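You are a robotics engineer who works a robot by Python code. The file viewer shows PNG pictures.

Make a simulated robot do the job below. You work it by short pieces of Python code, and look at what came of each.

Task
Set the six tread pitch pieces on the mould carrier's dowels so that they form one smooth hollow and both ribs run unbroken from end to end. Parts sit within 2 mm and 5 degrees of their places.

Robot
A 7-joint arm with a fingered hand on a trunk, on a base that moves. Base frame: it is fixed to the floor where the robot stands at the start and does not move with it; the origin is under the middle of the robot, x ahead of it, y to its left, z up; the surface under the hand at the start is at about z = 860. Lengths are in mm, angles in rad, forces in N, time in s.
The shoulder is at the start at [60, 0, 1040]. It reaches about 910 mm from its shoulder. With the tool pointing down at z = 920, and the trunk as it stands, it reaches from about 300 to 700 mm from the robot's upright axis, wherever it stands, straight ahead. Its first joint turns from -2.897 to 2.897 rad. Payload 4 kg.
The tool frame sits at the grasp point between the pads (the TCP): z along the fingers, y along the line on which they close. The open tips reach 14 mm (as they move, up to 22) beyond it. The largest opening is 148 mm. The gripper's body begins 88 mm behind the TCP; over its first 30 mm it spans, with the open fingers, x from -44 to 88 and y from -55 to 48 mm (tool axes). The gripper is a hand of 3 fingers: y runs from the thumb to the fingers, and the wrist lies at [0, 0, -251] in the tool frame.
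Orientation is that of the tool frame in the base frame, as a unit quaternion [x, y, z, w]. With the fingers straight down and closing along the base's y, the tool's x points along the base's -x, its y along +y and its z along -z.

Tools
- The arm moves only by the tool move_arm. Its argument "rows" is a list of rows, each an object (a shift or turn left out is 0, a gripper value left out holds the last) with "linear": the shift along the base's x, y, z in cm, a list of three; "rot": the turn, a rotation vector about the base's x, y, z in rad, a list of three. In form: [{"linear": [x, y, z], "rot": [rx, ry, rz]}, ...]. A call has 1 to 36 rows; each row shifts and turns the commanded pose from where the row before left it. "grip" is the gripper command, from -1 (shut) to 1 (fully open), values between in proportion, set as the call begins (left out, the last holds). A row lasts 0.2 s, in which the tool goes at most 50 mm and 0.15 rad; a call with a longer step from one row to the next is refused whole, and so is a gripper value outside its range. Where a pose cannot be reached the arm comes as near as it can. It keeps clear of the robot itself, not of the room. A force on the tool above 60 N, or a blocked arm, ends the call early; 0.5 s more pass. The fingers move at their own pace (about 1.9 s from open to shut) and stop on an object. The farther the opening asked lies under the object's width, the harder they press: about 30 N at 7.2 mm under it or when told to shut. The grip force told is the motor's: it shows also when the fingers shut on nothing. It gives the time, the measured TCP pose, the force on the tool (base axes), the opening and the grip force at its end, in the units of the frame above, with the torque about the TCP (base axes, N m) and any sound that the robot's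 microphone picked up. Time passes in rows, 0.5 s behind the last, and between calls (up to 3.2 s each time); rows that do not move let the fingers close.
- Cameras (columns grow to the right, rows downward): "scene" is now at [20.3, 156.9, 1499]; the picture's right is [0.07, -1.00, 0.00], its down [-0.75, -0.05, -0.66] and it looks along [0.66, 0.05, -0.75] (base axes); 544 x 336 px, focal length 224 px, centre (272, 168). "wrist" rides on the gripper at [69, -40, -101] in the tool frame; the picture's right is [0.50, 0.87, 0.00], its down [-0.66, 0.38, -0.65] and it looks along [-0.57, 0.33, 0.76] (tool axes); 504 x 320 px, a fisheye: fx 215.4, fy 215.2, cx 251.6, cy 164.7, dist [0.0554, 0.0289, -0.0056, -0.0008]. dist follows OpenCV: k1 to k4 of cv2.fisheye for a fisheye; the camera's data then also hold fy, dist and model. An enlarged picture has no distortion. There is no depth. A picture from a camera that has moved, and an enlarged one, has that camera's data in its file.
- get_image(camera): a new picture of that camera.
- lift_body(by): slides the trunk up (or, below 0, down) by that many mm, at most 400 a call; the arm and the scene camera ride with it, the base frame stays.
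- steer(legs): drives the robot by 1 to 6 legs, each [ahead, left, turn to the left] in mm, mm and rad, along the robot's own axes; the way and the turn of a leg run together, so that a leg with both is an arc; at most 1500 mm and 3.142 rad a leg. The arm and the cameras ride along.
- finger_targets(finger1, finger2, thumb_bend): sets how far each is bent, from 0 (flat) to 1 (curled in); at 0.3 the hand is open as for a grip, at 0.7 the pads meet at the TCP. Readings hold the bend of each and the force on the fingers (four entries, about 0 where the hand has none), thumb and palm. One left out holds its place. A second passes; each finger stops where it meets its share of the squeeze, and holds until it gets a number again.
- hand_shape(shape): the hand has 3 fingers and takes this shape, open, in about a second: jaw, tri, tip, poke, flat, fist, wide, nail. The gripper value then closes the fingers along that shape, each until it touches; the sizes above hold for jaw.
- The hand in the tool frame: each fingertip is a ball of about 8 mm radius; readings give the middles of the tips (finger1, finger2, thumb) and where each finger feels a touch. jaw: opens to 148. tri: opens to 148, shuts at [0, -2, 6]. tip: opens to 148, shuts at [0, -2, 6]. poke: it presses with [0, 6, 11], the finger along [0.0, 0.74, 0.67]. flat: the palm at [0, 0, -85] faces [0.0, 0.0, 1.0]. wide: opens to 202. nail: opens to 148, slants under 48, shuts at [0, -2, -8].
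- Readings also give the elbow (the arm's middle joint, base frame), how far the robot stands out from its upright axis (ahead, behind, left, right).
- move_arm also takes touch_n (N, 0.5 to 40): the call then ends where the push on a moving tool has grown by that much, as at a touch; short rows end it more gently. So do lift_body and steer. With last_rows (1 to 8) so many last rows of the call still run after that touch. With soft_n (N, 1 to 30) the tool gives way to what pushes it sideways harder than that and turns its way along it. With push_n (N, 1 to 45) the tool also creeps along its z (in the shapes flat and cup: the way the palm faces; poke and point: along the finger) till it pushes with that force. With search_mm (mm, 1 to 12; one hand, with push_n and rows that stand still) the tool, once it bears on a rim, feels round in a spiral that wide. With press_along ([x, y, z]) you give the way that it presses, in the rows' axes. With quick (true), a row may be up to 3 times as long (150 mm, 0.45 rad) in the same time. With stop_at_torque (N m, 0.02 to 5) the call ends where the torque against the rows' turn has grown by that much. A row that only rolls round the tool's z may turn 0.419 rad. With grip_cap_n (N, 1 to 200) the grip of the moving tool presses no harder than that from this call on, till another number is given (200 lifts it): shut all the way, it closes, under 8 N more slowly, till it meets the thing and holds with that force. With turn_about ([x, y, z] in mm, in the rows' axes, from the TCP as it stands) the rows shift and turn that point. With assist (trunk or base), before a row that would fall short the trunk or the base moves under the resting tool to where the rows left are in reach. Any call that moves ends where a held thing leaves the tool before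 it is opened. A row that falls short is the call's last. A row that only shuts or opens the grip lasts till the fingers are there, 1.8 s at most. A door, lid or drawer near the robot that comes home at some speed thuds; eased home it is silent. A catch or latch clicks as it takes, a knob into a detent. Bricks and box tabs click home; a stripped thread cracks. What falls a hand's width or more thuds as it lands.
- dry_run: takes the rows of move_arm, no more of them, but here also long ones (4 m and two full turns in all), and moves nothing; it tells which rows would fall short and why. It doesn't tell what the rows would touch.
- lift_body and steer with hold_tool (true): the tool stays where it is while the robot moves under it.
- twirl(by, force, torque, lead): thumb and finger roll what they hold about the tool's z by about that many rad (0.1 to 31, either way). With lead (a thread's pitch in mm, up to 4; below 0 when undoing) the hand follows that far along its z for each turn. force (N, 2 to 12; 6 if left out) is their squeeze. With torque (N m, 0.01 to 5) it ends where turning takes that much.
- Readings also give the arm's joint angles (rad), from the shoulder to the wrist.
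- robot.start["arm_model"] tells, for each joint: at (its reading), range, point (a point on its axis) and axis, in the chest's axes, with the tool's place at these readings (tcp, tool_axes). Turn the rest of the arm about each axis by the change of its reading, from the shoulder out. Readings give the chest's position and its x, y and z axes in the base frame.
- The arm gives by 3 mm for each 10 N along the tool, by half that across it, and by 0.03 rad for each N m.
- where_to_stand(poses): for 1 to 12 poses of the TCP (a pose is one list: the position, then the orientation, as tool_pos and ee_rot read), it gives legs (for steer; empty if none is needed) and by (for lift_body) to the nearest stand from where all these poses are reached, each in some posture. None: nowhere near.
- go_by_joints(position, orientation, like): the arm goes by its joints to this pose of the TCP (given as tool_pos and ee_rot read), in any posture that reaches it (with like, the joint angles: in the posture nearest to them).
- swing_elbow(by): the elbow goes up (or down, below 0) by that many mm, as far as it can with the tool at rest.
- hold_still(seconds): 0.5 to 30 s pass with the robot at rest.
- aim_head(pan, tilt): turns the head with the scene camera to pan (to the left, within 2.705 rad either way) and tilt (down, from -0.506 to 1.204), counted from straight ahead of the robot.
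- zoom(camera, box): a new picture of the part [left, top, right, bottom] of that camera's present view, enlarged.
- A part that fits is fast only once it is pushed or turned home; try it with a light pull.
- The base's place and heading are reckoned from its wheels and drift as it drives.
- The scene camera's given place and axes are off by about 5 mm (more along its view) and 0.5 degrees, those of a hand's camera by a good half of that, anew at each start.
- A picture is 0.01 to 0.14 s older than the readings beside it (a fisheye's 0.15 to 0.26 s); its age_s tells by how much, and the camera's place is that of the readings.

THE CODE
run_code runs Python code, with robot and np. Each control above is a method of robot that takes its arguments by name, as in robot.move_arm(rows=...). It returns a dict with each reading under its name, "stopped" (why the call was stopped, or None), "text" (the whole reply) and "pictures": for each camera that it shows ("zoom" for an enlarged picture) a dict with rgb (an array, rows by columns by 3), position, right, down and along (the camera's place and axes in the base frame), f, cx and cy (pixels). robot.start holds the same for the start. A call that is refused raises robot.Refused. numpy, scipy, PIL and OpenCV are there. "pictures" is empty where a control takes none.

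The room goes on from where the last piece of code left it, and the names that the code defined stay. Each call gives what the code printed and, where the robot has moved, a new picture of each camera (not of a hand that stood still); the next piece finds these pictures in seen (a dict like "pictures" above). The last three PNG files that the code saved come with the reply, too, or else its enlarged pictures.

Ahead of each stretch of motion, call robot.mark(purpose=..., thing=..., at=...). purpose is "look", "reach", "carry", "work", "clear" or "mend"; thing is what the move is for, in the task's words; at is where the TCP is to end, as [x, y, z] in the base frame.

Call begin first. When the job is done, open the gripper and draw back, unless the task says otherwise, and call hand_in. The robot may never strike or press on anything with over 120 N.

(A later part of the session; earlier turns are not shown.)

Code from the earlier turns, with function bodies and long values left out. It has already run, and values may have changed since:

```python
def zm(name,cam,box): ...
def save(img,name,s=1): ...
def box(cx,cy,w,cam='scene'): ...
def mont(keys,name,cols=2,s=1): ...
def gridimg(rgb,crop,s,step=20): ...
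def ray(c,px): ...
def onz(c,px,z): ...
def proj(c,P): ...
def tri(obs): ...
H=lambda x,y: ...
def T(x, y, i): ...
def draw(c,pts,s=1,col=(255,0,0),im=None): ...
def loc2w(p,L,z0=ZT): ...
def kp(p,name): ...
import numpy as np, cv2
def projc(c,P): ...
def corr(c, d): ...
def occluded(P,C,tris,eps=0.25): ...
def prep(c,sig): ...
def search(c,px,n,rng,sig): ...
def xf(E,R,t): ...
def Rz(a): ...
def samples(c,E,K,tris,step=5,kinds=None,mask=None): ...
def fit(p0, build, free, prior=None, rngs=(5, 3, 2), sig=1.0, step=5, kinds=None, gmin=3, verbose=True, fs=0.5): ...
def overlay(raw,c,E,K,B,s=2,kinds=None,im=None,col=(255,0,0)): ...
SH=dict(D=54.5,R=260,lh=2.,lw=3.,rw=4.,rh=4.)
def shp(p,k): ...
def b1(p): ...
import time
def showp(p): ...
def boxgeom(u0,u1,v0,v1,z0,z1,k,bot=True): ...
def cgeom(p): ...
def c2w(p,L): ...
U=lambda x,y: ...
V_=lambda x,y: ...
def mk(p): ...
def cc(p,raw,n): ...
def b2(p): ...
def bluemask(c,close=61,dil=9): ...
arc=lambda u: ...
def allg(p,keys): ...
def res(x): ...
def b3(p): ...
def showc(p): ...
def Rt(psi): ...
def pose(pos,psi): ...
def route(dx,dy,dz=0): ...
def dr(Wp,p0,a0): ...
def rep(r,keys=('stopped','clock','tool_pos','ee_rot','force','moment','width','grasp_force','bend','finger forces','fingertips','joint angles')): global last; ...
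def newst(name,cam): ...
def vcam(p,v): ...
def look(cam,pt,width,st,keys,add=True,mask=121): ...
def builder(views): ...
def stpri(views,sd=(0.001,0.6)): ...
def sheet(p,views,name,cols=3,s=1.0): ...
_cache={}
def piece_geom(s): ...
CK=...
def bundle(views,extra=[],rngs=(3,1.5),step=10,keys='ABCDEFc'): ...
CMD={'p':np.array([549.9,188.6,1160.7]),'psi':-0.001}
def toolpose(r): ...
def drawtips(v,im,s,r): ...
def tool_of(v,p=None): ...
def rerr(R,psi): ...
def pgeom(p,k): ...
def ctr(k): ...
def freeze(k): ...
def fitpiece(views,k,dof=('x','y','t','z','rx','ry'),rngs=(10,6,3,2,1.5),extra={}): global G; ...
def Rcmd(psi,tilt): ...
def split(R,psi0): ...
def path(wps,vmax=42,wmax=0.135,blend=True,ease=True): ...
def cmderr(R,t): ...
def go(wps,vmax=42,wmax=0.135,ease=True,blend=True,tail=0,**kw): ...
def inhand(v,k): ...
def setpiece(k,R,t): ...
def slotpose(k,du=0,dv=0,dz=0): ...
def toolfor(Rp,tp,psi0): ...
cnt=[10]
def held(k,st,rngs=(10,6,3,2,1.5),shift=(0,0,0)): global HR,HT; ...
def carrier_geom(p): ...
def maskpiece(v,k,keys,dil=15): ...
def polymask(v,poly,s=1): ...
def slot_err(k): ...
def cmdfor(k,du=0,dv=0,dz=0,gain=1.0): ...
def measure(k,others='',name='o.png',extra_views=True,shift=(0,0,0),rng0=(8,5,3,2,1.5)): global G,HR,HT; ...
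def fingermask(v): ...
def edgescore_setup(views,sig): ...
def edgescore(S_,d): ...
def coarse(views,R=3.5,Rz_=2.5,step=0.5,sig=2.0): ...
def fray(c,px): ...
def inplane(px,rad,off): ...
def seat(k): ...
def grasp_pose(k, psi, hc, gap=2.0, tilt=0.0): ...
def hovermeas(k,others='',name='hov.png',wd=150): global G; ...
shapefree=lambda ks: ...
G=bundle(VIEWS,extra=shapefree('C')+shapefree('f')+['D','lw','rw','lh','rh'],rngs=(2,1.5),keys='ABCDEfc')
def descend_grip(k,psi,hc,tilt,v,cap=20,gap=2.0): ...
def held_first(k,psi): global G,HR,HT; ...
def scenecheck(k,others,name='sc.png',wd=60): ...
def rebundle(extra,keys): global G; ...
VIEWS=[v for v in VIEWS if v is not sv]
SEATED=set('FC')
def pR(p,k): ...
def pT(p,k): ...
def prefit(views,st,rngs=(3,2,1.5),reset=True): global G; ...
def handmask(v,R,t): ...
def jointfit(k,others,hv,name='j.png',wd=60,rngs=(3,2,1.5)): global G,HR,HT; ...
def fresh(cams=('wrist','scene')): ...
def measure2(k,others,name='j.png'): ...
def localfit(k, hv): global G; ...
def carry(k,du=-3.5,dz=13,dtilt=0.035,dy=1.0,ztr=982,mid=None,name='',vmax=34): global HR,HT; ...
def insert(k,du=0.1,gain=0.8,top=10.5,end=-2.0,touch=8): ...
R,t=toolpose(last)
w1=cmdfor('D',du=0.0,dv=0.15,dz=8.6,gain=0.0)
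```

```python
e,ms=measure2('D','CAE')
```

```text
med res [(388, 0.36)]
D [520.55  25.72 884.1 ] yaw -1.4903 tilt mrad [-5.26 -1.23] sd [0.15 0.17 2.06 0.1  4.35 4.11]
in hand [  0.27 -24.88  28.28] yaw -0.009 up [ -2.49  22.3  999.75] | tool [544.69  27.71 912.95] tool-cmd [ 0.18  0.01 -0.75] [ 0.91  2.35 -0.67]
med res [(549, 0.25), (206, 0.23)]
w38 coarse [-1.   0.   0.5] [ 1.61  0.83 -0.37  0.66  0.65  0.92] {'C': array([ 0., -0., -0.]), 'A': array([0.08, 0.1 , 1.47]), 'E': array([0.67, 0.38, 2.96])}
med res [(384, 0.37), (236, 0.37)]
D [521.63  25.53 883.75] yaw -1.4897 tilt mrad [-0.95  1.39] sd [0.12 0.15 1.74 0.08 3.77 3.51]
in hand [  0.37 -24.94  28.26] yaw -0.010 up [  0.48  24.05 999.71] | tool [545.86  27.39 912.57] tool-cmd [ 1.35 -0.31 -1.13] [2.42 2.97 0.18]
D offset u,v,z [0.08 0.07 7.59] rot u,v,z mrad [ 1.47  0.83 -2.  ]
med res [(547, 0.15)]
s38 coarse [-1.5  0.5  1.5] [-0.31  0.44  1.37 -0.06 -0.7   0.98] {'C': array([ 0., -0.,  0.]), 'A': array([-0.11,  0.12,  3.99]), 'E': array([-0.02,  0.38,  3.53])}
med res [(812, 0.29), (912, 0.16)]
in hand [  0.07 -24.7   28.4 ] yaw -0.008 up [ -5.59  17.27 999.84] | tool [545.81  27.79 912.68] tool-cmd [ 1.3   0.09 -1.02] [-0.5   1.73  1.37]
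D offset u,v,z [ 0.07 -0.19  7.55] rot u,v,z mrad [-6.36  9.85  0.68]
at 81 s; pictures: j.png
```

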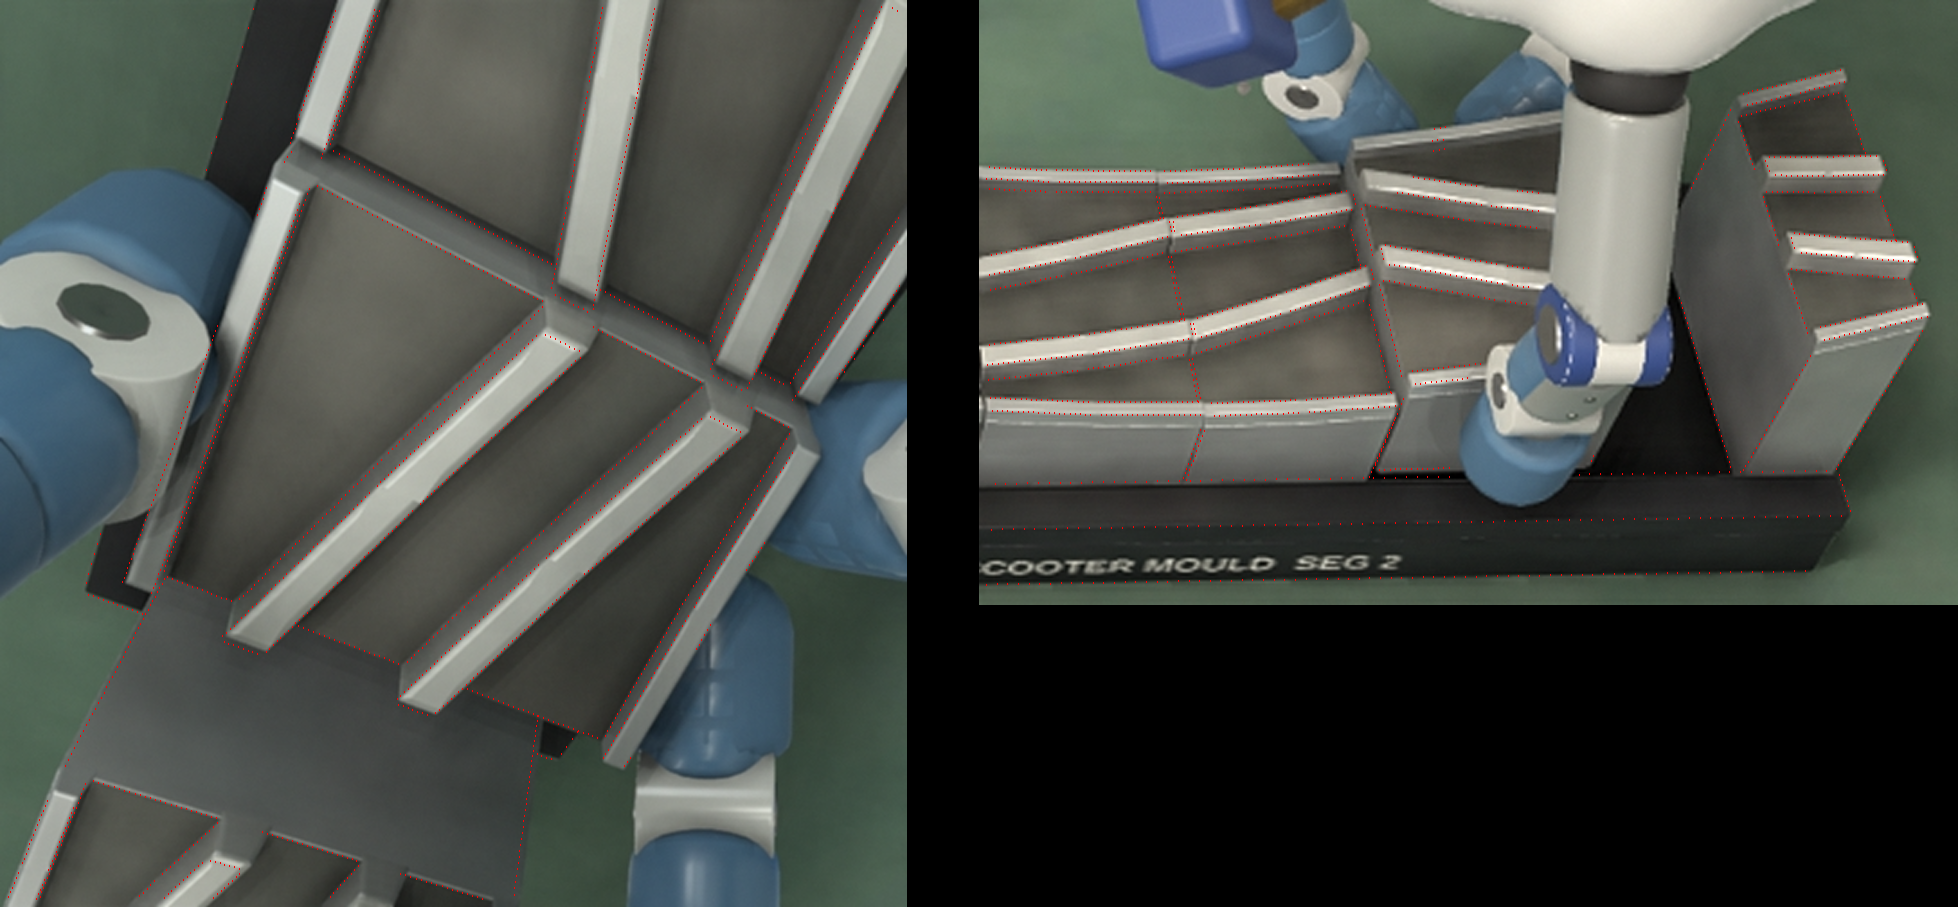

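```python
robot.mark(purpose='carry',thing='fifth tread pitch piece to the fifth dowel',at=[544.6,27.7,904.5])
r=go([(CMD['p']+[0,0,-10.2],CMD['psi'])],vmax=2.1,ease=False,touch_n=8,tail=3)
```

```text
stopped: None | clock: 82.7 | tool_pos: [544.4, 27.7, 904.5] | ee_rot: [0.675, 0.738, 0.007, 0.008] | force: [0.8, 0.2, 4.5] | moment: [0.04, 0.24, 0.0] | width: 52.1 | grasp_force: 20.4 | bend: [0.66, 0.66, 0.49] | finger forces: [10.7, 10.5, 0.1, 0.1, 20.1, 0.1] | fingertips: [[11.8, 10.1, 7.6], [-12.4, 9.5, 6.8], [0.7, -55.6, 7.8]] | joint angles: [0.243, 0.257, 0.15, 2.094, -0.054, 0.777, -0.152]
   mean force : [1.03, -0.2, 4.61]
   touch : [[11.7, 4.6, 7.0], [-11.9, 4.7, 5.9], [-0.1, -51.7, 8.4]]
   joints allow a turn about the tool's z of : [4.189, -3.84]
rows 8 cmd {'p': array([544.51,  27.71, 903.5 ]), 'psi': np.float64(-1.4802067712913716), 'tilt': array([ 0.03, -0.  ,  0.  ])} meas-cmd [-0.11 -0.01  1.  ] [ 1.24  4.32 -1.46]
at 83 s; pictures: scene, wrist
```

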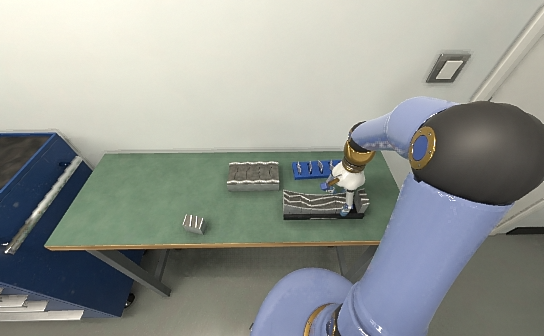

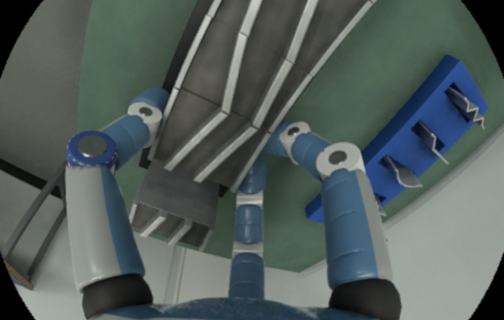

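```python
e,ms=measure2('D','CAE')
```

```text
med res [(404, 0.34)]
D [519.06  26.2  876.51] yaw -1.4925 tilt mrad [ 5.62 31.05] sd [0.14 0.19 1.81 0.1  4.38 3.95]
in hand [  1.22 -25.53  27.55] yaw -0.013 up [ 11.08  47.99 998.79] | tool [544.1   27.32 904.51] tool-cmd [-0.41 -0.39  1.  ] [0.6  7.81 0.12]
med res [(550, 0.3), (163, 0.25)]
w39 coarse [-1.5  0.5 -0.5] [ 1.65 -1.25  0.39  1.32  1.16  0.37] {'C': array([-0.,  0.,  0.]), 'A': array([-0.08,  0.01,  3.87]), 'E': array([0.54, 0.29, 3.8 ])}
med res [(401, 0.34), (238, 0.33)]
D [520.42  26.2  876.95] yaw -1.4945 tilt mrad [ 7.8  34.78] sd [0.12 0.16 1.54 0.08 3.66 3.37]
in hand [  1.29 -25.6   27.52] yaw -0.014 up [ 12.45  50.1  998.67] | tool [545.59  27.21 904.88] tool-cmd [ 1.07 -0.5   1.38] [ 1.57  9.32 -0.97]
D offset u,v,z [0.85 1.22 0.79] rot u,v,z mrad [ 34.05 -10.54  -6.81]
med res [(541, 0.16)]
s39 coarse [-0.5  0.   0.5] [-0.71  0.17  1.15 -0.46 -0.89 -0.24] {'C': array([ 0.18, -0.07, -2.22]), 'A': array([-0.06,  0.17,  5.64]), 'E': array([0.09, 0.45, 0.94])}
med res [(788, 0.29), (889, 0.18)]
in hand [  0.73 -25.23  27.79] yaw -0.011 up [  2.8   39.05 999.23] | tool [545.44  27.21 904.82] tool-cmd [ 0.93 -0.5   1.32] [2.11 6.14 0.16]
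D offset u,v,z [0.29 0.9  0.38] rot u,v,z mrad [19.68 -1.29 -3.23]
at 83 s; pictures: j.png
```

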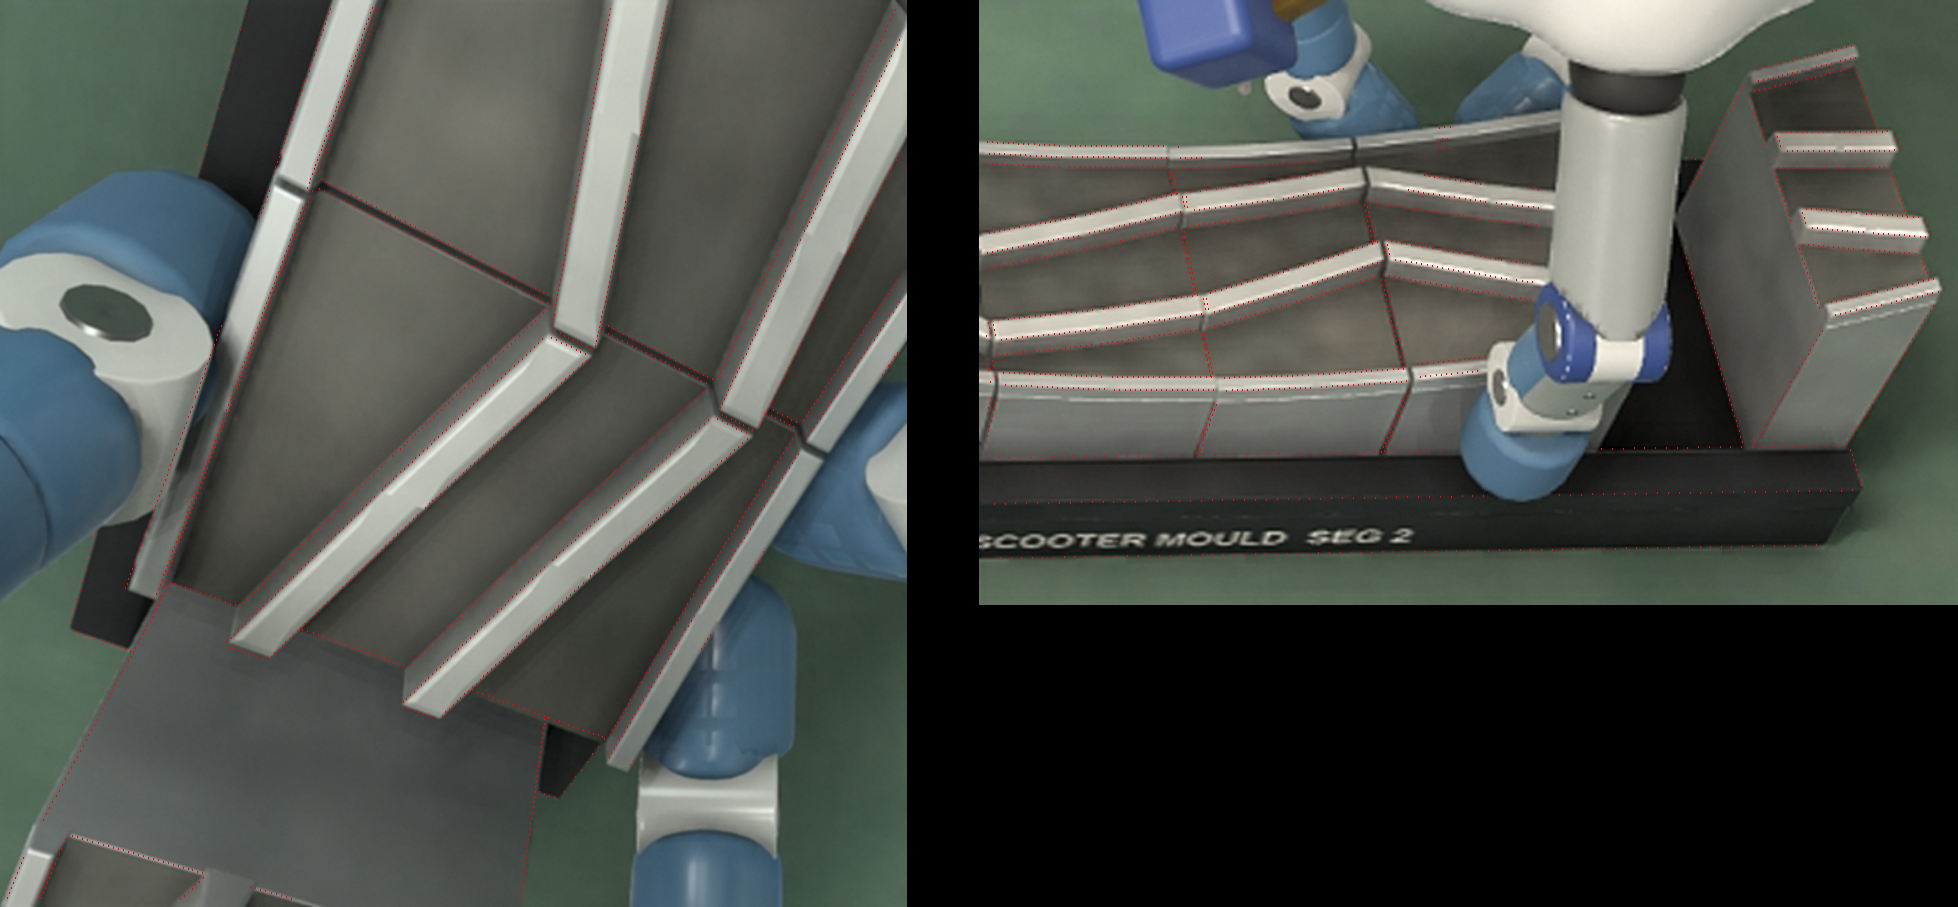

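```python
robot.mark(purpose='clear',thing='fifth tread pitch piece',at=[float(x) for x in CMD['p']+[3,0,60]])
r=robot.finger_targets(finger1=0.565,finger2=0.565,thumb_bend=0.30); rep(r)
```

```text
stopped: None | clock: 84.0 | tool_pos: [543.1, 28.6, 903.4] | ee_rot: [0.675, 0.738, 0.009, 0.01] | force: [-0.5, -0.1, -0.1] | moment: [0.01, 0.01, -0.02] | width: 81.0 | grasp_force: 0.1 | bend: [0.56, 0.56, 0.34] | finger forces: [0.0, 0.0, 0.1, 0.0, 0.1, 0.1] | fingertips: [[29.0, 16.7, 5.6], [-28.9, 16.6, 5.7], [-0.7, -75.4, 7.7]] | joint angles: [0.244, 0.255, 0.15, 2.103, -0.054, 0.763, -0.152]
   mean force : [0.48, -0.02, 0.86]
at 84 s; pictures: scene, wrist
```

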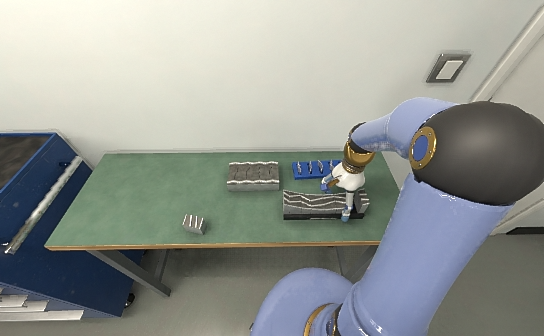

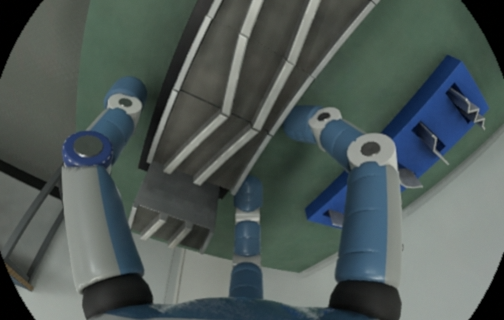

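```python
e,ms=measure2('D','CAE')
gp=grasp_pose('B',G['Bt'],30,gap=2.0,tilt=-0.04); print(gp)
```

```text
med res [(430, 0.36)]
D [519.04  27.56 877.45] yaw -1.4994 tilt mrad [-0.94 50.3 ] sd [0.14 0.18 1.83 0.09 4.23 3.86]
in hand [  1.81 -26.17  25.34] yaw -0.019 up [  6.63  74.91 997.17] | tool [544.62  28.15 903.43] tool-cmd [ 0.1   0.44 -0.07] [0.91 0.6  0.09]
med res [(553, 0.32), (186, 0.23)]
w40 coarse [-0.5  0.5  0.5] [ 1.15 -1.59  0.51  0.11  0.67  0.96] {'C': array([-0., -0., -0.]), 'A': array([-0.08,  0.12,  3.66]), 'E': array([0.37, 0.38, 0.41])}
med res [(433, 0.36), (258, 0.38)]
D [519.45  26.82 877.16] yaw -1.5012 tilt mrad [ 0.84 53.61] sd [0.11 0.16 1.51 0.08 3.74 3.28]
in hand [  1.9  -26.22  25.3 ] yaw -0.020 up [  8.03  76.72 997.02] | tool [545.13  27.27 903.07] tool-cmd [ 0.62 -0.44 -0.43] [ 1.39  1.97 -1.33]
D offset u,v,z [1.55 2.14 0.99] rot u,v,z mrad [ 53.39  -4.93 -13.53]
med res [(494, 0.14)]
s40 coarse [-0.5  0.   0.5] [-0.65 -0.12  1.02 -0.3  -0.89 -0.51] {'C': array([ 0.23, -0.06, -2.91]), 'A': array([-0.04,  0.15,  5.28]), 'E': array([0.17, 0.45, 1.15])}
med res [(832, 0.33), (869, 0.18)]
in hand [  1.76 -25.94  25.45] yaw -0.017 up [  7.16  68.02 997.66] | tool [545.04  27.24 903.1 ] tool-cmd [ 0.53 -0.46 -0.4 ] [ 1.93 -0.46 -0.9 ]
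D offset u,v,z [1.39 1.88 0.82] rot u,v,z mrad [ 42.18  -4.57 -10.49]
(array([428.42, 500.36, 896.21]), np.float64(-0.15554688946386194), array([-0.04,  0.  ,  0.  ]))
at 84 s; pictures: j.png
```

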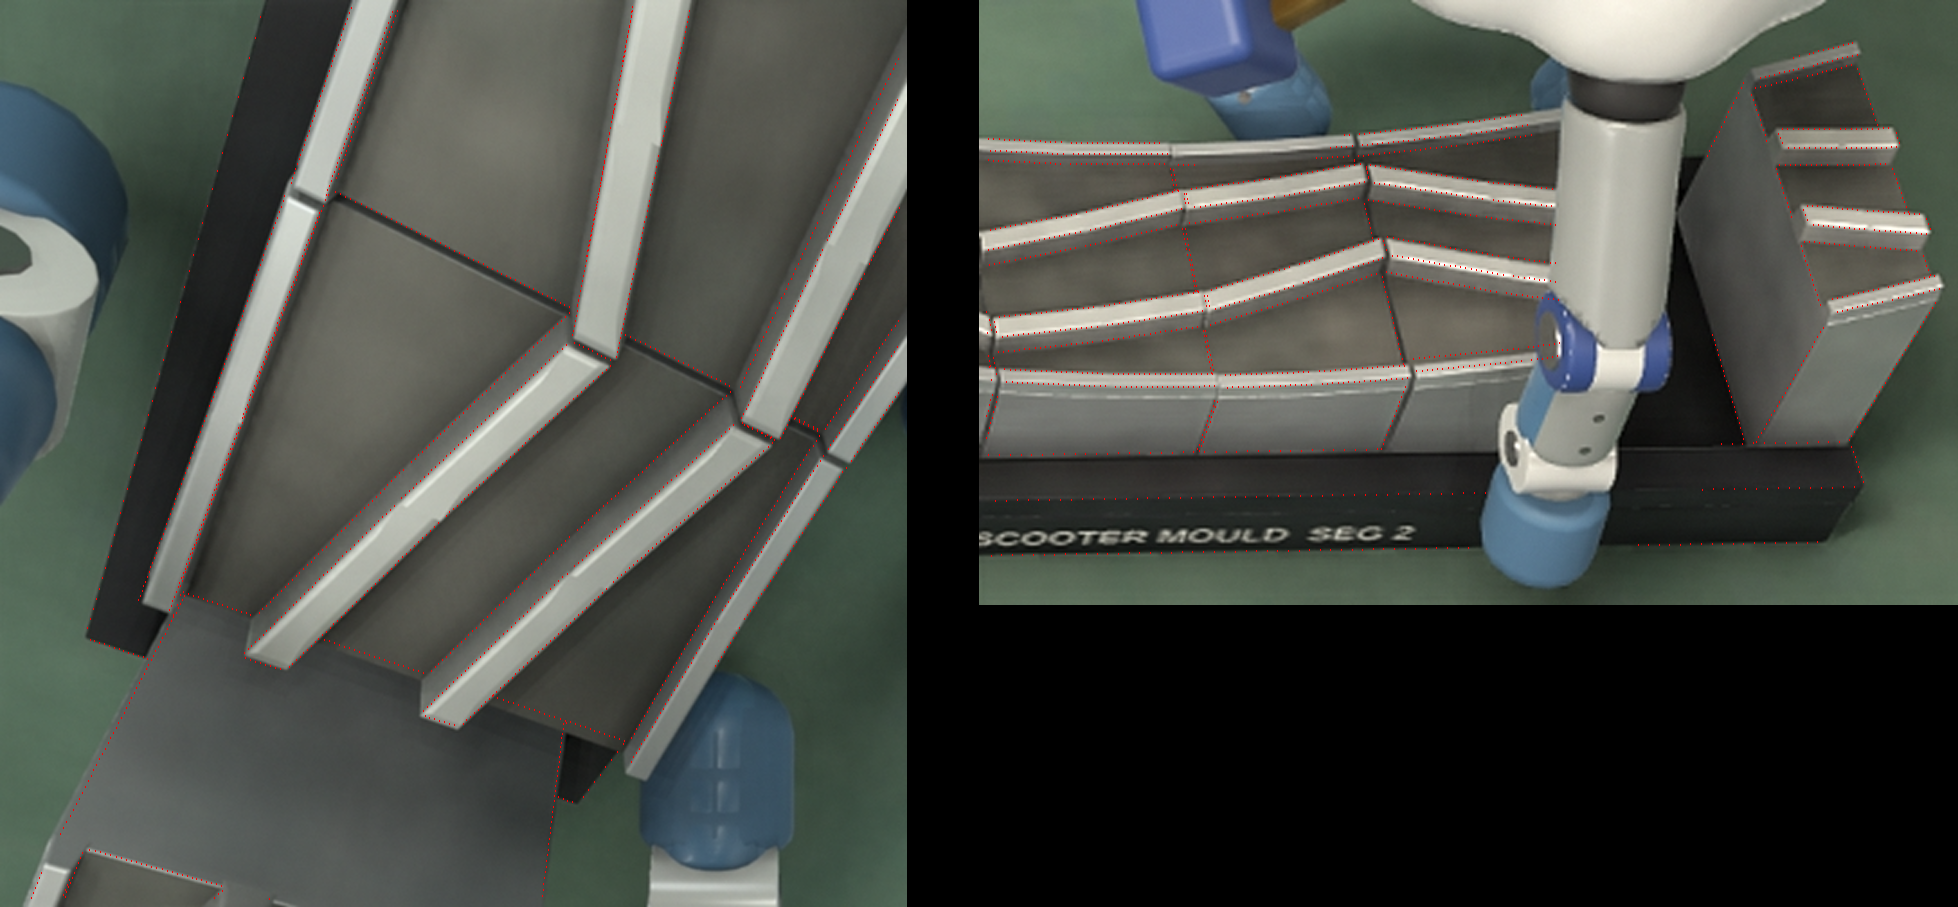

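```python
h=look('wrist',ctr('D')+[0,0,8],150,'w%d'%cnt[0],'D',add=False,mask=41); fingermask(h)
s_old=edgescore(edgescore_setup([h],1.2),np.zeros(3))
seat('D'); e=jointfit('D','CAE',h,rngs=(2,1.5,1.2))
print(s_old,edgescore(edgescore_setup([h],1.2),np.zeros(3)))
```

```text
med res [(492, 0.15)]
s40 coarse [-0.5  0.   0.5] [-0.42  0.05  1.17 -0.41 -0.75 -0.48] {'C': array([ 0.05, -0.04, -0.93]), 'A': array([0.  , 0.15, 5.38]), 'E': array([0.17, 0.46, 1.17])}
med res [(747, 0.24), (901, 0.18)]
in hand [ -0.54 -24.82  26.31] yaw -0.016 up [-18.5   36.77 999.15] | tool [545.03  27.38 903.23] tool-cmd [ 0.52 -0.33 -0.27] [ 0.42 -0.99 -0.35]
D offset u,v,z [-0.82  0.72  0.11] rot u,v,z mrad [10.19 22.27 -9.09]
614.8954033945163 586.5483397846638
at 84 s; pictures: j.png
```

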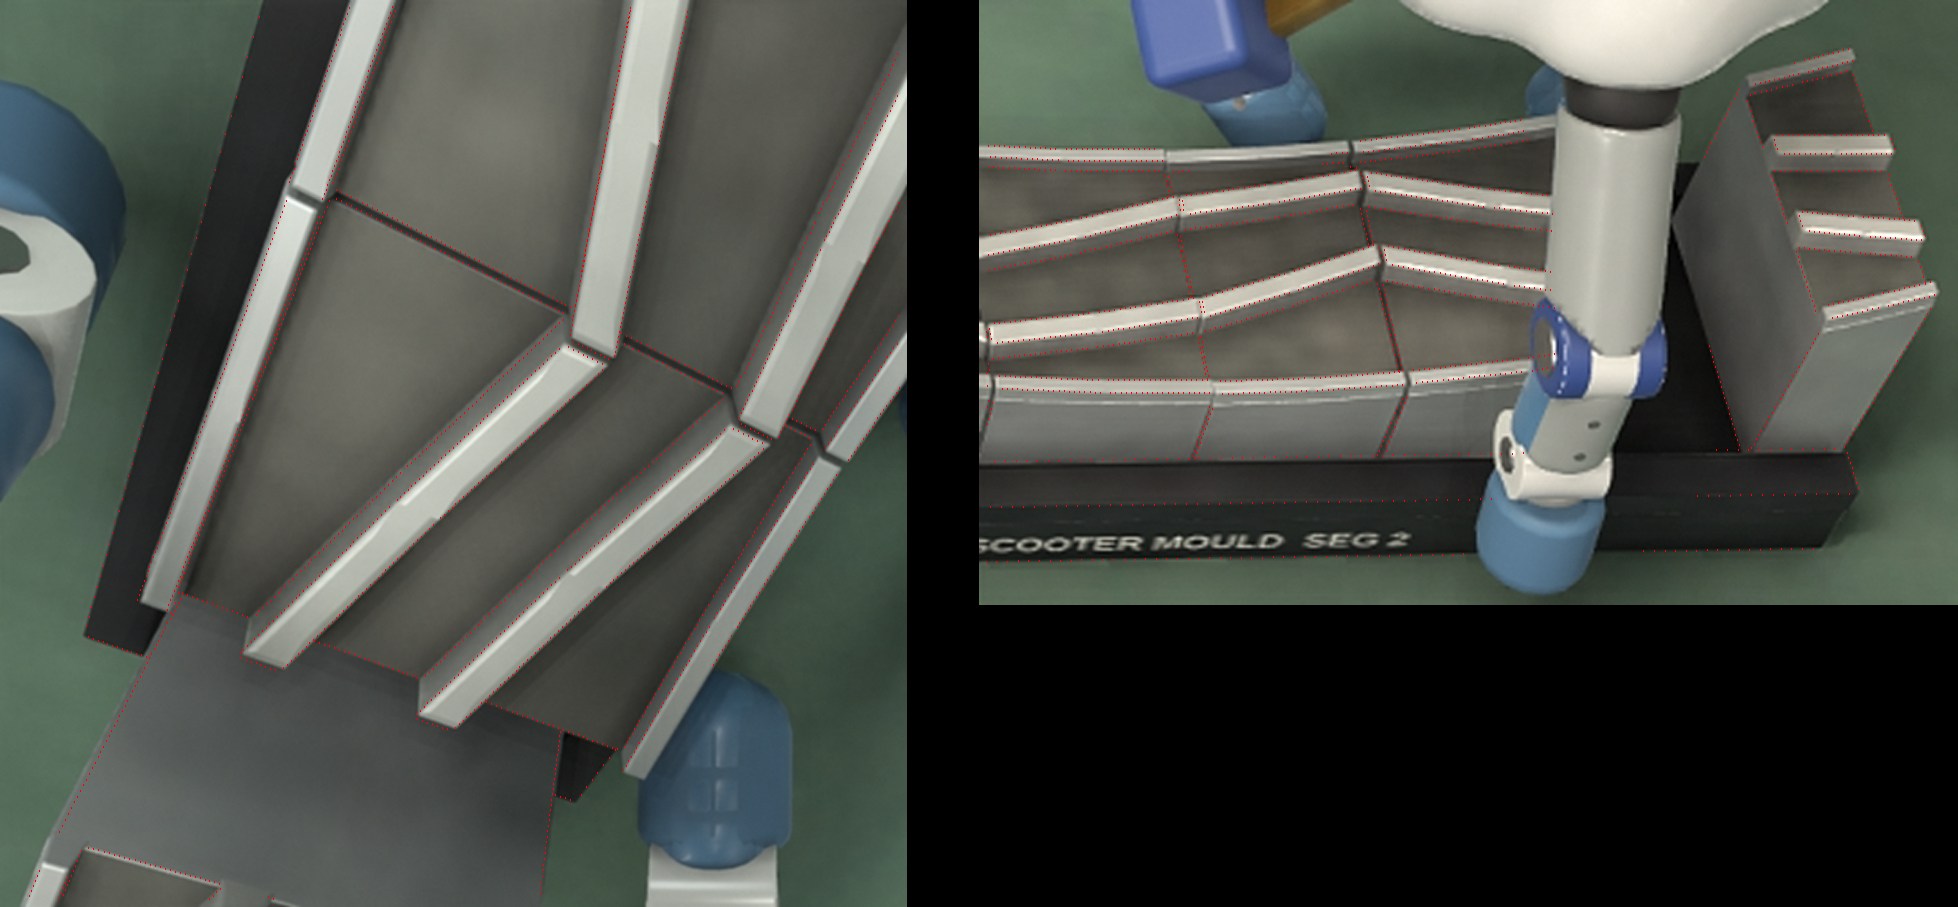

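```python
SEATED.add('D')
p0=CMD['p'].copy(); a0=CMD['psi']
wps=[(p0+[3,0,35],a0),(p0+[4,8,72],a0+0.03),(np.r_[p0[:2]+[-25,140],982],a0+0.4),(np.r_[gp[0][:2]+[8,-40],965],gp[1]-0.08,gp[2]),(np.r_[gp[0][:2],942],gp[1],gp[2])]
rows,_=path(wps,vmax=42); t_=robot.dry_run(rows=rows)['text']; print(len(rows),t_)
if t_.startswith('every row'):
    robot.mark(purpose='reach',thing='sixth tread pitch piece (narrow, tall)',at=[float(x) for x in gp[0]])
    r=go(wps,vmax=42,tail=1)
    r=robot.finger_targets(finger1=0.68,finger2=0.68,thumb_bend=0.34); rep(r)
```

```text
15 every row is in reach
fingertips at the last pose, as now bent (base frame): [[402.0, 522.0, 935.0], [459.0, 513.0, 935.0], [417.0, 426.0, 936.0]]
stopped: None | clock: 87.6 | tool_pos: [428.4, 501.1, 941.8] | ee_rot: [0.077, 0.997, -0.021, -0.001] | force: [-0.2, 0.6, 0.7] | moment: [0.02, 0.03, -0.02] | width: 92.7 | grasp_force: 0.0 | bend: [0.56, 0.56, 0.3] | finger forces: [0.1, 0.0, 0.0, 0.0, 0.0, 0.0] | fingertips: [[29.0, 16.7, 5.6], [-28.9, 16.6, 5.7], [0.2, -87.0, 5.4]] | joint angles: [-0.63, 0.63, 0.607, 1.484, -0.386, 1.187, -0.113]
   joints allow a turn about the tool's z of : [4.014, -3.316]
rows 16 cmd {'p': array([428.42, 500.36, 942.  ]), 'psi': np.float64(-0.15554688946386194), 'tilt': array([-0.04,  0.  ,  0.  ])} meas-cmd [-0.02  0.74 -0.2 ] [-2.19 -0.91  1.41]
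stopped: None | clock: 88.6 | tool_pos: [428.5, 501.0, 941.9] | ee_rot: [0.077, 0.997, -0.021, -0.001] | force: [-0.3, -0.5, -0.7] | moment: [0.0, -0.01, -0.03] | width: 71.3 | grasp_force: 0.0 | bend: [0.67, 0.67, 0.34] | finger forces: [0.0, 0.1, 0.1, 0.1, 0.0, 0.1] | fingertips: [[12.1, 7.1, 5.9], [-11.9, 6.5, 6.1], [0.1, -78.9, 6.0]] | joint angles: [-0.628, 0.628, 0.607, 1.485, -0.386, 1.187, -0.113]
   mean force : [0.14, 0.05, 0.05]
at 89 s; pictures: scene, wrist
```

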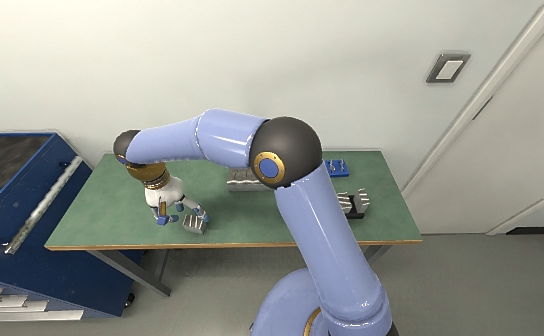

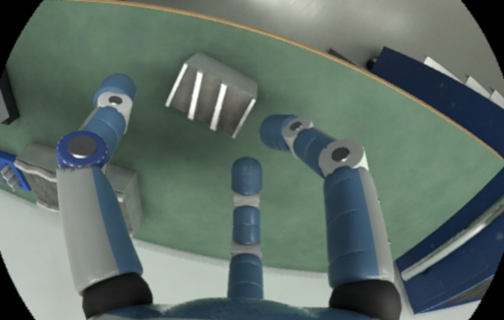

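```python
SH.update(Db=55.4,rwb=5.2,lwb=3.1); G.update(Db=55.4,rwb=5.2,lwb=3.1); CK+=['Db','rwb','lwb']
def _pg(s):
    w,D,Db=s['w'],s['D'],s['Db']; us=[-w/2,0,w/2]; hs=[s['h0'],(s['h0']+s['h1'])/2-w*w/8/s['R'],s['h1']]
    E=[];K=[];B=[]
    def e(a,b,k): E.append([a,b]);K.append(k)
    lh,lw,rw,rh,rwb,lwb=s['lh'],s['lw'],s['rw'],s['rh'],s['rwb'],s['lwb']
    ra=[s['a0'],(s['a0']+s['a1'])/2,s['a1']]; rb=[s['b0'],(s['b0']+s['b1'])/2,s['b1']]
    for i in (0,2):
        e([us[i],-Db/2,0],[us[i],Db/2,0],'bot')
        for v in (-Db/2,Db/2): e([us[i],v,0],[us[i],v,hs[i]],'vert')
        for v0,v1 in [(-D/2+lwb,ra[i]-rwb/2),(ra[i]+rwb/2,rb[i]-rwb/2),(rb[i]+rwb/2,D/2-lwb)]:
            e([us[i],v0,hs[i]],[us[i],v1,hs[i]],'side')
    for sv in (-1,1): e([-w/2,sv*Db/2,0],[w/2,sv*Db/2,0],'bot')
    for i in (0,1):
        j=i+1
        for sv in (-1,1):
            e([us[i],sv*D/2,hs[i]+lh],[us[j],sv*D/2,hs[j]+lh],'lipo')
            e([us[i],sv*(D/2-lw),hs[i]+lh],[us[j],sv*(D/2-lw),hs[j]+lh],'lipi')
            e([us[i],sv*(D/2-lwb),hs[i]],[us[j],sv*(D/2-lwb),hs[j]],'lipb')
            B.append([[us[k],sv*v,z] for k in (i,j) for v,z in ((D/2-lwb,hs[k]),(D/2-lw,hs[k]+lh),(D/2,hs[k]),(D/2,hs[k]+lh))])
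            for r in (ra,rb):
                e([us[i],r[i]+sv*rw/2,hs[i]+rh],[us[j],r[j]+sv*rw/2,hs[j]+rh],'rib')
                e([us[i],r[i]+sv*rwb/2,hs[i]],[us[j],r[j]+sv*rwb/2,hs[j]],'ribb')
        for r in (ra,rb): B.append([[us[k],r[k]+v,z] for k in (i,j) for v,z in ((-rwb/2,hs[k]),(-rw/2,hs[k]+rh),(rwb/2,hs[k]),(rw/2,hs[k]+rh))])
        B.append([[us[k],v,z] for k in (i,j) for v in (-Db/2,Db/2) for z in (0,hs[k])])
    return np.array(E,float),K,np.array(B,float)
_cache.clear()
hv=hovermeas('B','',wd=150)
vs=[v for v in VIEWS if set(v['keys'])&set('Badefg') and 'c' not in v['keys']]
ks='Badefg'; pri=stpri(vs,sd=(0.0015,0.8)); pri.update({n:(G[n],0.5) for n in shapefree(ks)})
t0=time.time()
G=fit(G,builder(vs),[k+n for k in ks for n in 'xyt']+list(pri)+['D','Db','lw','lwb','rw','rwb','lh','rh'],prior=pri,rngs=(2,1.5),step=8); print(time.time()-t0)
print({n:round(float(G[n]),2) for n in SH})
for k in ks: print(k,np.array([G[k+n] for n in ('x','y','t','w','h0','h1','a0','b0','a1','b1')]))
R,t=tool_of(hv); print('tool-cmd',*cmderr(R,t)); sheet(G,[hv],'hov.png',cols=1,s=1.9)
```

```text
med res [(228, 0.47)]
w41 coarse [-2.5 -0.5 -0.5] [-1.38 -0.43 -0.27 -0.42  2.37  0.54] {}
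med res [(206, 0.12), (249, 0.13), (191, 0.19), (282, 0.07), (199, 0.22), (247, 0.19), (264, 0.28), (188, 0.09), (217, 0.14), (171, 0.1), (254, 0.1), (187, 0.25), (220, 0.18), (186, 0.23), (285, 0.19), (300, 0.13), (190, 0.13), (244, 0.13), (226, 0.13), (340, 0.18), (218, 0.23)]
22.119719982147217
{'D': 54.6, 'R': 255.0, 'lh': 2.79, 'lw': 2.6, 'rw': 4.1, 'rh': 4.8, 'Db': 55.79, 'rwb': 5.6, 'lwb': 3.22}
B [422.76 470.11  -0.15  29.34  37.5   48.23 -14.96   3.    -7.19   9.89]
a [528.64 502.36  -0.57  41.38  28.98  25.76 -16.9    2.15 -10.05  12.96]
d [460.51 278.24  -0.56  41.39  28.22  37.1   -0.27  16.75 -15.     2.99]
e [702.68 -93.58   1.25  35.27  28.54  26.05 -17.     0.04 -13.15   9.83]
f [ 563.19 -109.21    1.65   35.17   48.69   35.86  -13.94    6.01   -5.2    16.74]
g [451.2  399.28   1.5   29.35  35.21  29.16  -5.22  16.75 -16.88   2.16]
tool-cmd [ 1.88  1.17 -1.05] [-2.96 -1.15  2.7 ]
at 89 s; pictures: hov.png
```

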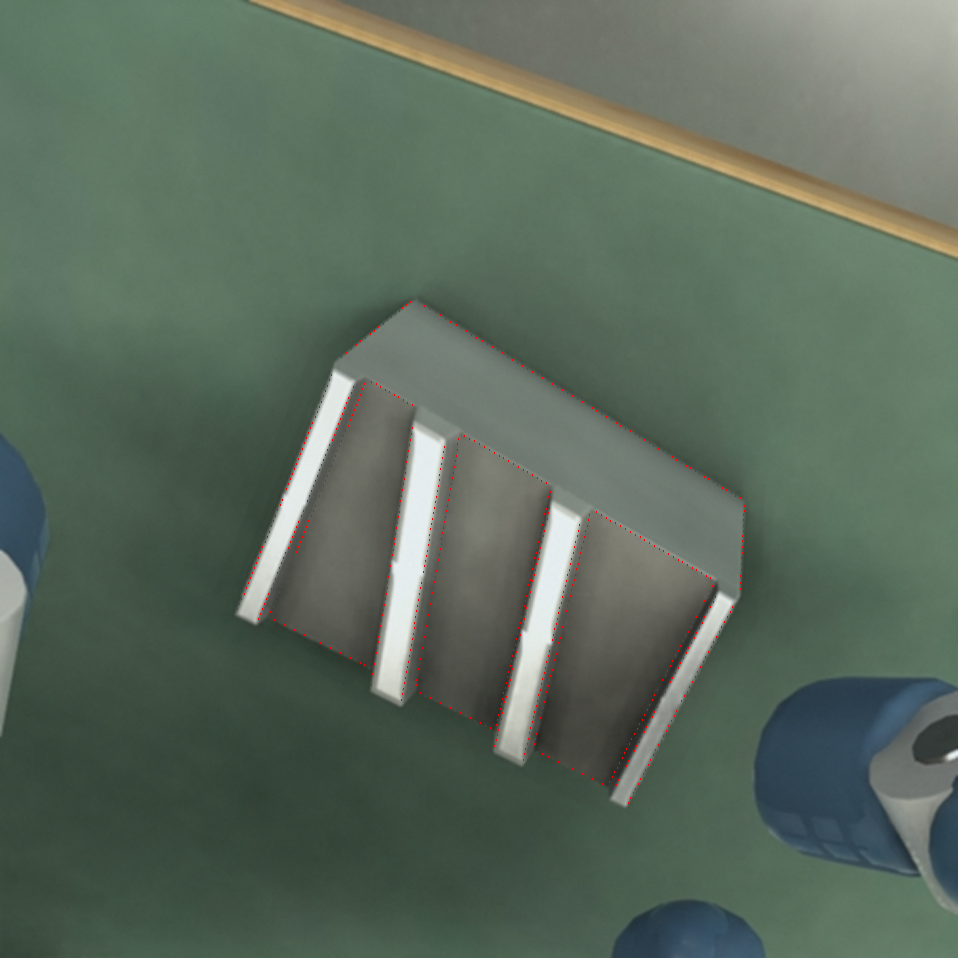

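```python
for K_,k_ in (('A','a'),('D','d'),('E','e'),('F','f'),('C','g')):
    for n in ('w','h0','h1','a0','b0','a1','b1'): G[K_+n]=G[k_+n]
r=descend_grip('B',G['Bt'],29,-0.04,hv,gap=2.5)
if r['stopped'] is None and max(r['finger forces'])<1.5:
    r=robot.finger_targets(thumb_bend=0.52); rep(r)
```

```text
grasp (array([427.64, 501.57, 895.21]), np.float64(-0.1540468891220335), array([-0.04,  0.  ,  0.  ])) cmd [426.33 500.75 895.95]
stopped: None | clock: 91.0 | tool_pos: [426.7, 502.0, 894.7] | ee_rot: [0.077, 0.997, -0.021, -0.001] | force: [0.3, 0.3, 0.6] | moment: [0.04, 0.0, -0.02] | width: 70.8 | grasp_force: 0.1 | bend: [0.68, 0.68, 0.34] | finger forces: [0.0, 0.0, 0.1, 0.0, 0.1, 0.0] | fingertips: [[10.5, 6.3, 6.1], [-11.3, 5.7, 5.9], [0.1, -78.9, 6.0]] | joint angles: [-0.646, 0.686, 0.578, 1.541, -0.421, 1.08, -0.084]
   joints allow a turn about the tool's z of : [4.014, -3.316]
rows 6 cmd {'p': array([426.33, 500.75, 895.95]), 'psi': np.float64(-0.1540468891220335), 'tilt': array([-0.04,  0.  ,  0.  ])} meas-cmd [ 0.37  1.25 -1.25] [-2.19 -0.91 -0.09]
stopped: None | clock: 92.2 | tool_pos: [427.3, 501.5, 896.6] | ee_rot: [0.077, 0.997, -0.02, 0.0] | force: [-0.9, -0.4, 2.5] | moment: [0.05, 0.01, 0.0] | width: 51.6 | grasp_force: 19.4 | bend: [0.66, 0.66, 0.51] | finger forces: [9.2, 9.3, 0.1, 0.0, 19.6, 0.1] | fingertips: [[10.5, 10.9, 8.7], [-9.3, 10.6, 7.5], [0.1, -55.1, 8.3]] | joint angles: [-0.644, 0.682, 0.578, 1.541, -0.419, 1.08, -0.084]
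   mean force : [-0.1, -0.87, 1.83]
   touch : [[9.9, 4.8, 8.3], [-9.8, 5.5, 7.0], [-0.1, -52.1, 4.9]]
at 92 s; pictures: scene, wrist
```

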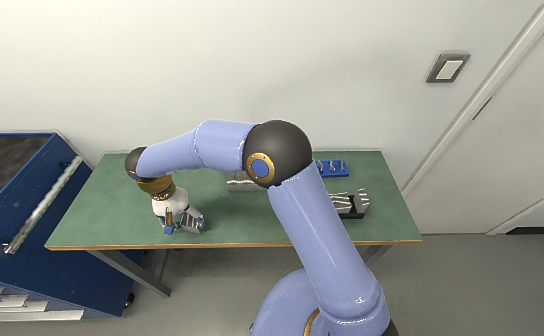

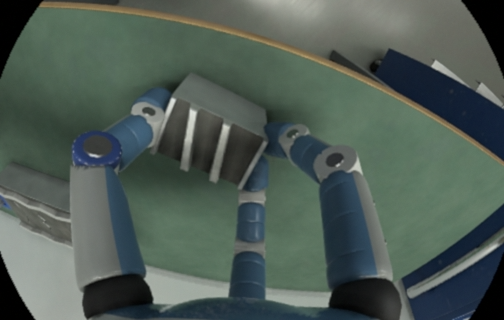

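```python
v=held_first('B',CMD['psi'])
```

```text
med res [(309, 0.22)]
B [422.94 477.53 861.25] yaw -0.1540 tilt mrad [-35.41   5.07] sd [0.08 0.11 2.17 0.12 2.53 1.91]
0.02 [0. 1. 0.] 435.7807069550024
med res [(309, 0.22)]
B [422.94 477.52 861.25] yaw -0.1542 tilt mrad [-35.66   5.14] sd [0.08 0.11 2.17 0.12 2.55 1.91]
0.07 [-1.  0.  0.] 435.86668909871366
med res [(309, 0.23)]
B [422.93 477.51 861.25] yaw -0.1543 tilt mrad [-35.9   5.2] sd [0.08 0.11 2.18 0.12 2.57 1.91]
0.12 [-1. -1.  0.] 435.57957872182396
in hand [  1.95 -22.98  35.94] yaw -0.000 up [  4.96  -3.61 999.98] | tool [428.41 501.36 896.27] tool-cmd [2.08 0.61 0.32] [-0.46 -5.33  0.43]
at 92 s; pictures: held.png
```

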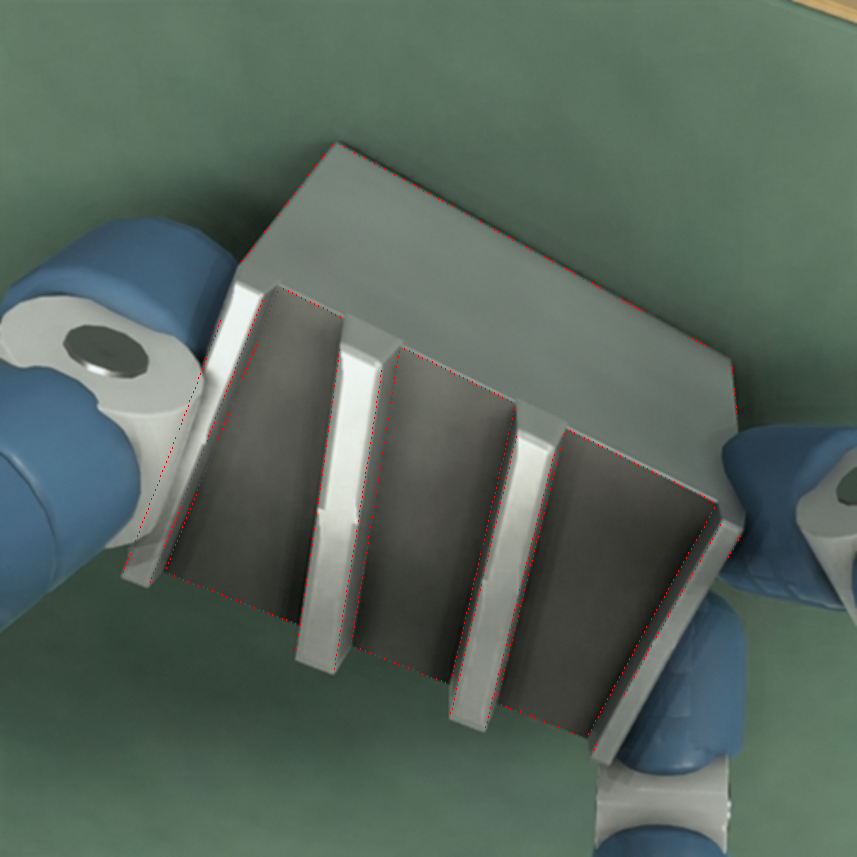

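```python
r=carry('B',du=3.5,dz=48,name='sixth tread pitch piece to the last dowel',vmax=38,dtilt=0.01,dy=0.0,
   mid=lambda p0,a0,h:[(np.r_[p0[:2]+[25,-110],995],a0-0.3),(np.r_[h[0][:2]+[-2,12],1000],h[1]+0.03,h[2])])
```

```text
hover (array([547.44,  -6.79, 959.67]), np.float64(-1.4872933145332048), array([ 0.01, -0.  ,  0.  ]))
18 every row is in reach
fingertips at the last pose, as now bent (base frame): [[558.0, 4.0, 951.0], [559.0, -16.0, 952.0], [493.0, -12.0, 950.0]]
stopped: None | clock: 96.5 | tool_pos: [546.7, -6.8, 958.8] | ee_rot: [0.678, 0.735, -0.003, 0.006] | force: [0.0, 0.0, -2.1] | moment: [0.01, -0.04, 0.02] | width: 51.6 | grasp_force: 20.5 | bend: [0.67, 0.67, 0.51] | finger forces: [9.9, 10.6, 0.0, 0.0, 20.5, 0.0] | fingertips: [[8.6, 10.1, 7.5], [-10.4, 9.7, 6.6], [0.1, -55.1, 8.3]] | joint angles: [0.244, 0.19, 0.059, 1.986, -0.026, 0.956, -0.255]
   mean force : [0.45, 0.05, -1.97]
   touch : [[8.9, 5.2, 6.5], [-9.7, 4.9, 7.2], [-0.1, -51.0, 4.9]]
   joints allow a turn about the tool's z of : [3.316, -2.793]
rows 21 cmd {'p': array([547.44,  -6.79, 959.67]), 'psi': np.float64(-1.4872933145332048), 'tilt': array([ 0.01, -0.  ,  0.  ])} meas-cmd [-0.74 -0.01 -0.87] [-8.12  2.   -2.9 ]
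at 97 s; pictures: scene, wrist
```

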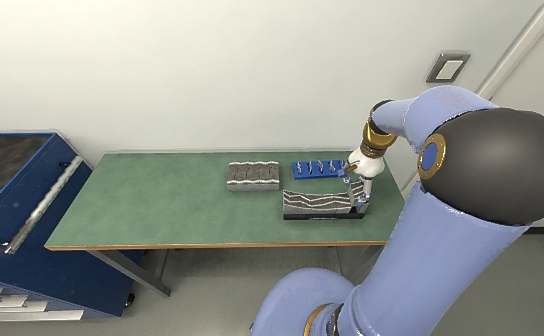

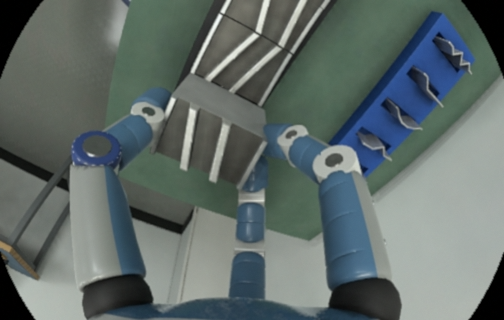

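```python
e,ms=measure2('B','AED')
```

```text
med res [(351, 0.22)]
B [523.91  -8.02 922.26] yaw -1.4939 tilt mrad [-11.08  -7.55] sd [0.11 0.08 2.03 0.11 1.92 2.6 ]
in hand [  1.56 -23.24  36.02] yaw -0.004 up [  -1.76   -0.81 1000.  ] | tool [546.96  -7.34 958.42] tool-cmd [-0.47 -0.55 -1.24] [-4.97  0.17 -2.15]
med res [(576, 0.2), (237, 0.18)]
w43 coarse [-1.5 -0.5  0.5] [-0.39  0.25  0.28  1.2   0.07  0.5 ] {'E': array([0.22, 0.42, 5.08]), 'A': array([0.12, 0.14, 1.08]), 'D': array([-0.35,  0.31,  3.01])}
med res [(343, 0.22), (216, 0.22)]
B [525.22  -7.64 921.99] yaw -1.4933 tilt mrad [-11.02  -8.73] sd [0.09 0.06 1.68 0.1  1.52 2.07]
in hand [  1.58 -23.21  35.98] yaw -0.004 up [  -1.64   -1.48 1000.  ] | tool [548.22  -6.99 958.13] tool-cmd [ 0.79 -0.2  -1.54] [-5.08 -0.36 -2.19]
B offset u,v,z [ 2.73 -0.75 45.83] rot u,v,z mrad [-7.82 11.69 -5.65]
med res [(374, 0.21)]
s43 coarse [-1.5  1.   2.5] [ 0.71  0.3   1.67 -0.06 -0.29 -0.25] {'E': array([ 0.2 , -0.27,  1.17]), 'A': array([ 0., -0., -0.]), 'D': array([-0.48, -0.5 ,  2.47])}
med res [(716, 0.23), (664, 0.21)]
in hand [  1.45 -23.31  36.2 ] yaw -0.004 up [  -1.86    0.33 1000.  ] | tool [548.85  -7.36 958.13] tool-cmd [ 1.42 -0.57 -1.53] [-3.02 -3.75 -2.09]
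B offset u,v,z [ 2.24 -1.38 45.53] rot u,v,z mrad [-9.55 10.13 -5.29]
at 97 s; pictures: j.png
```

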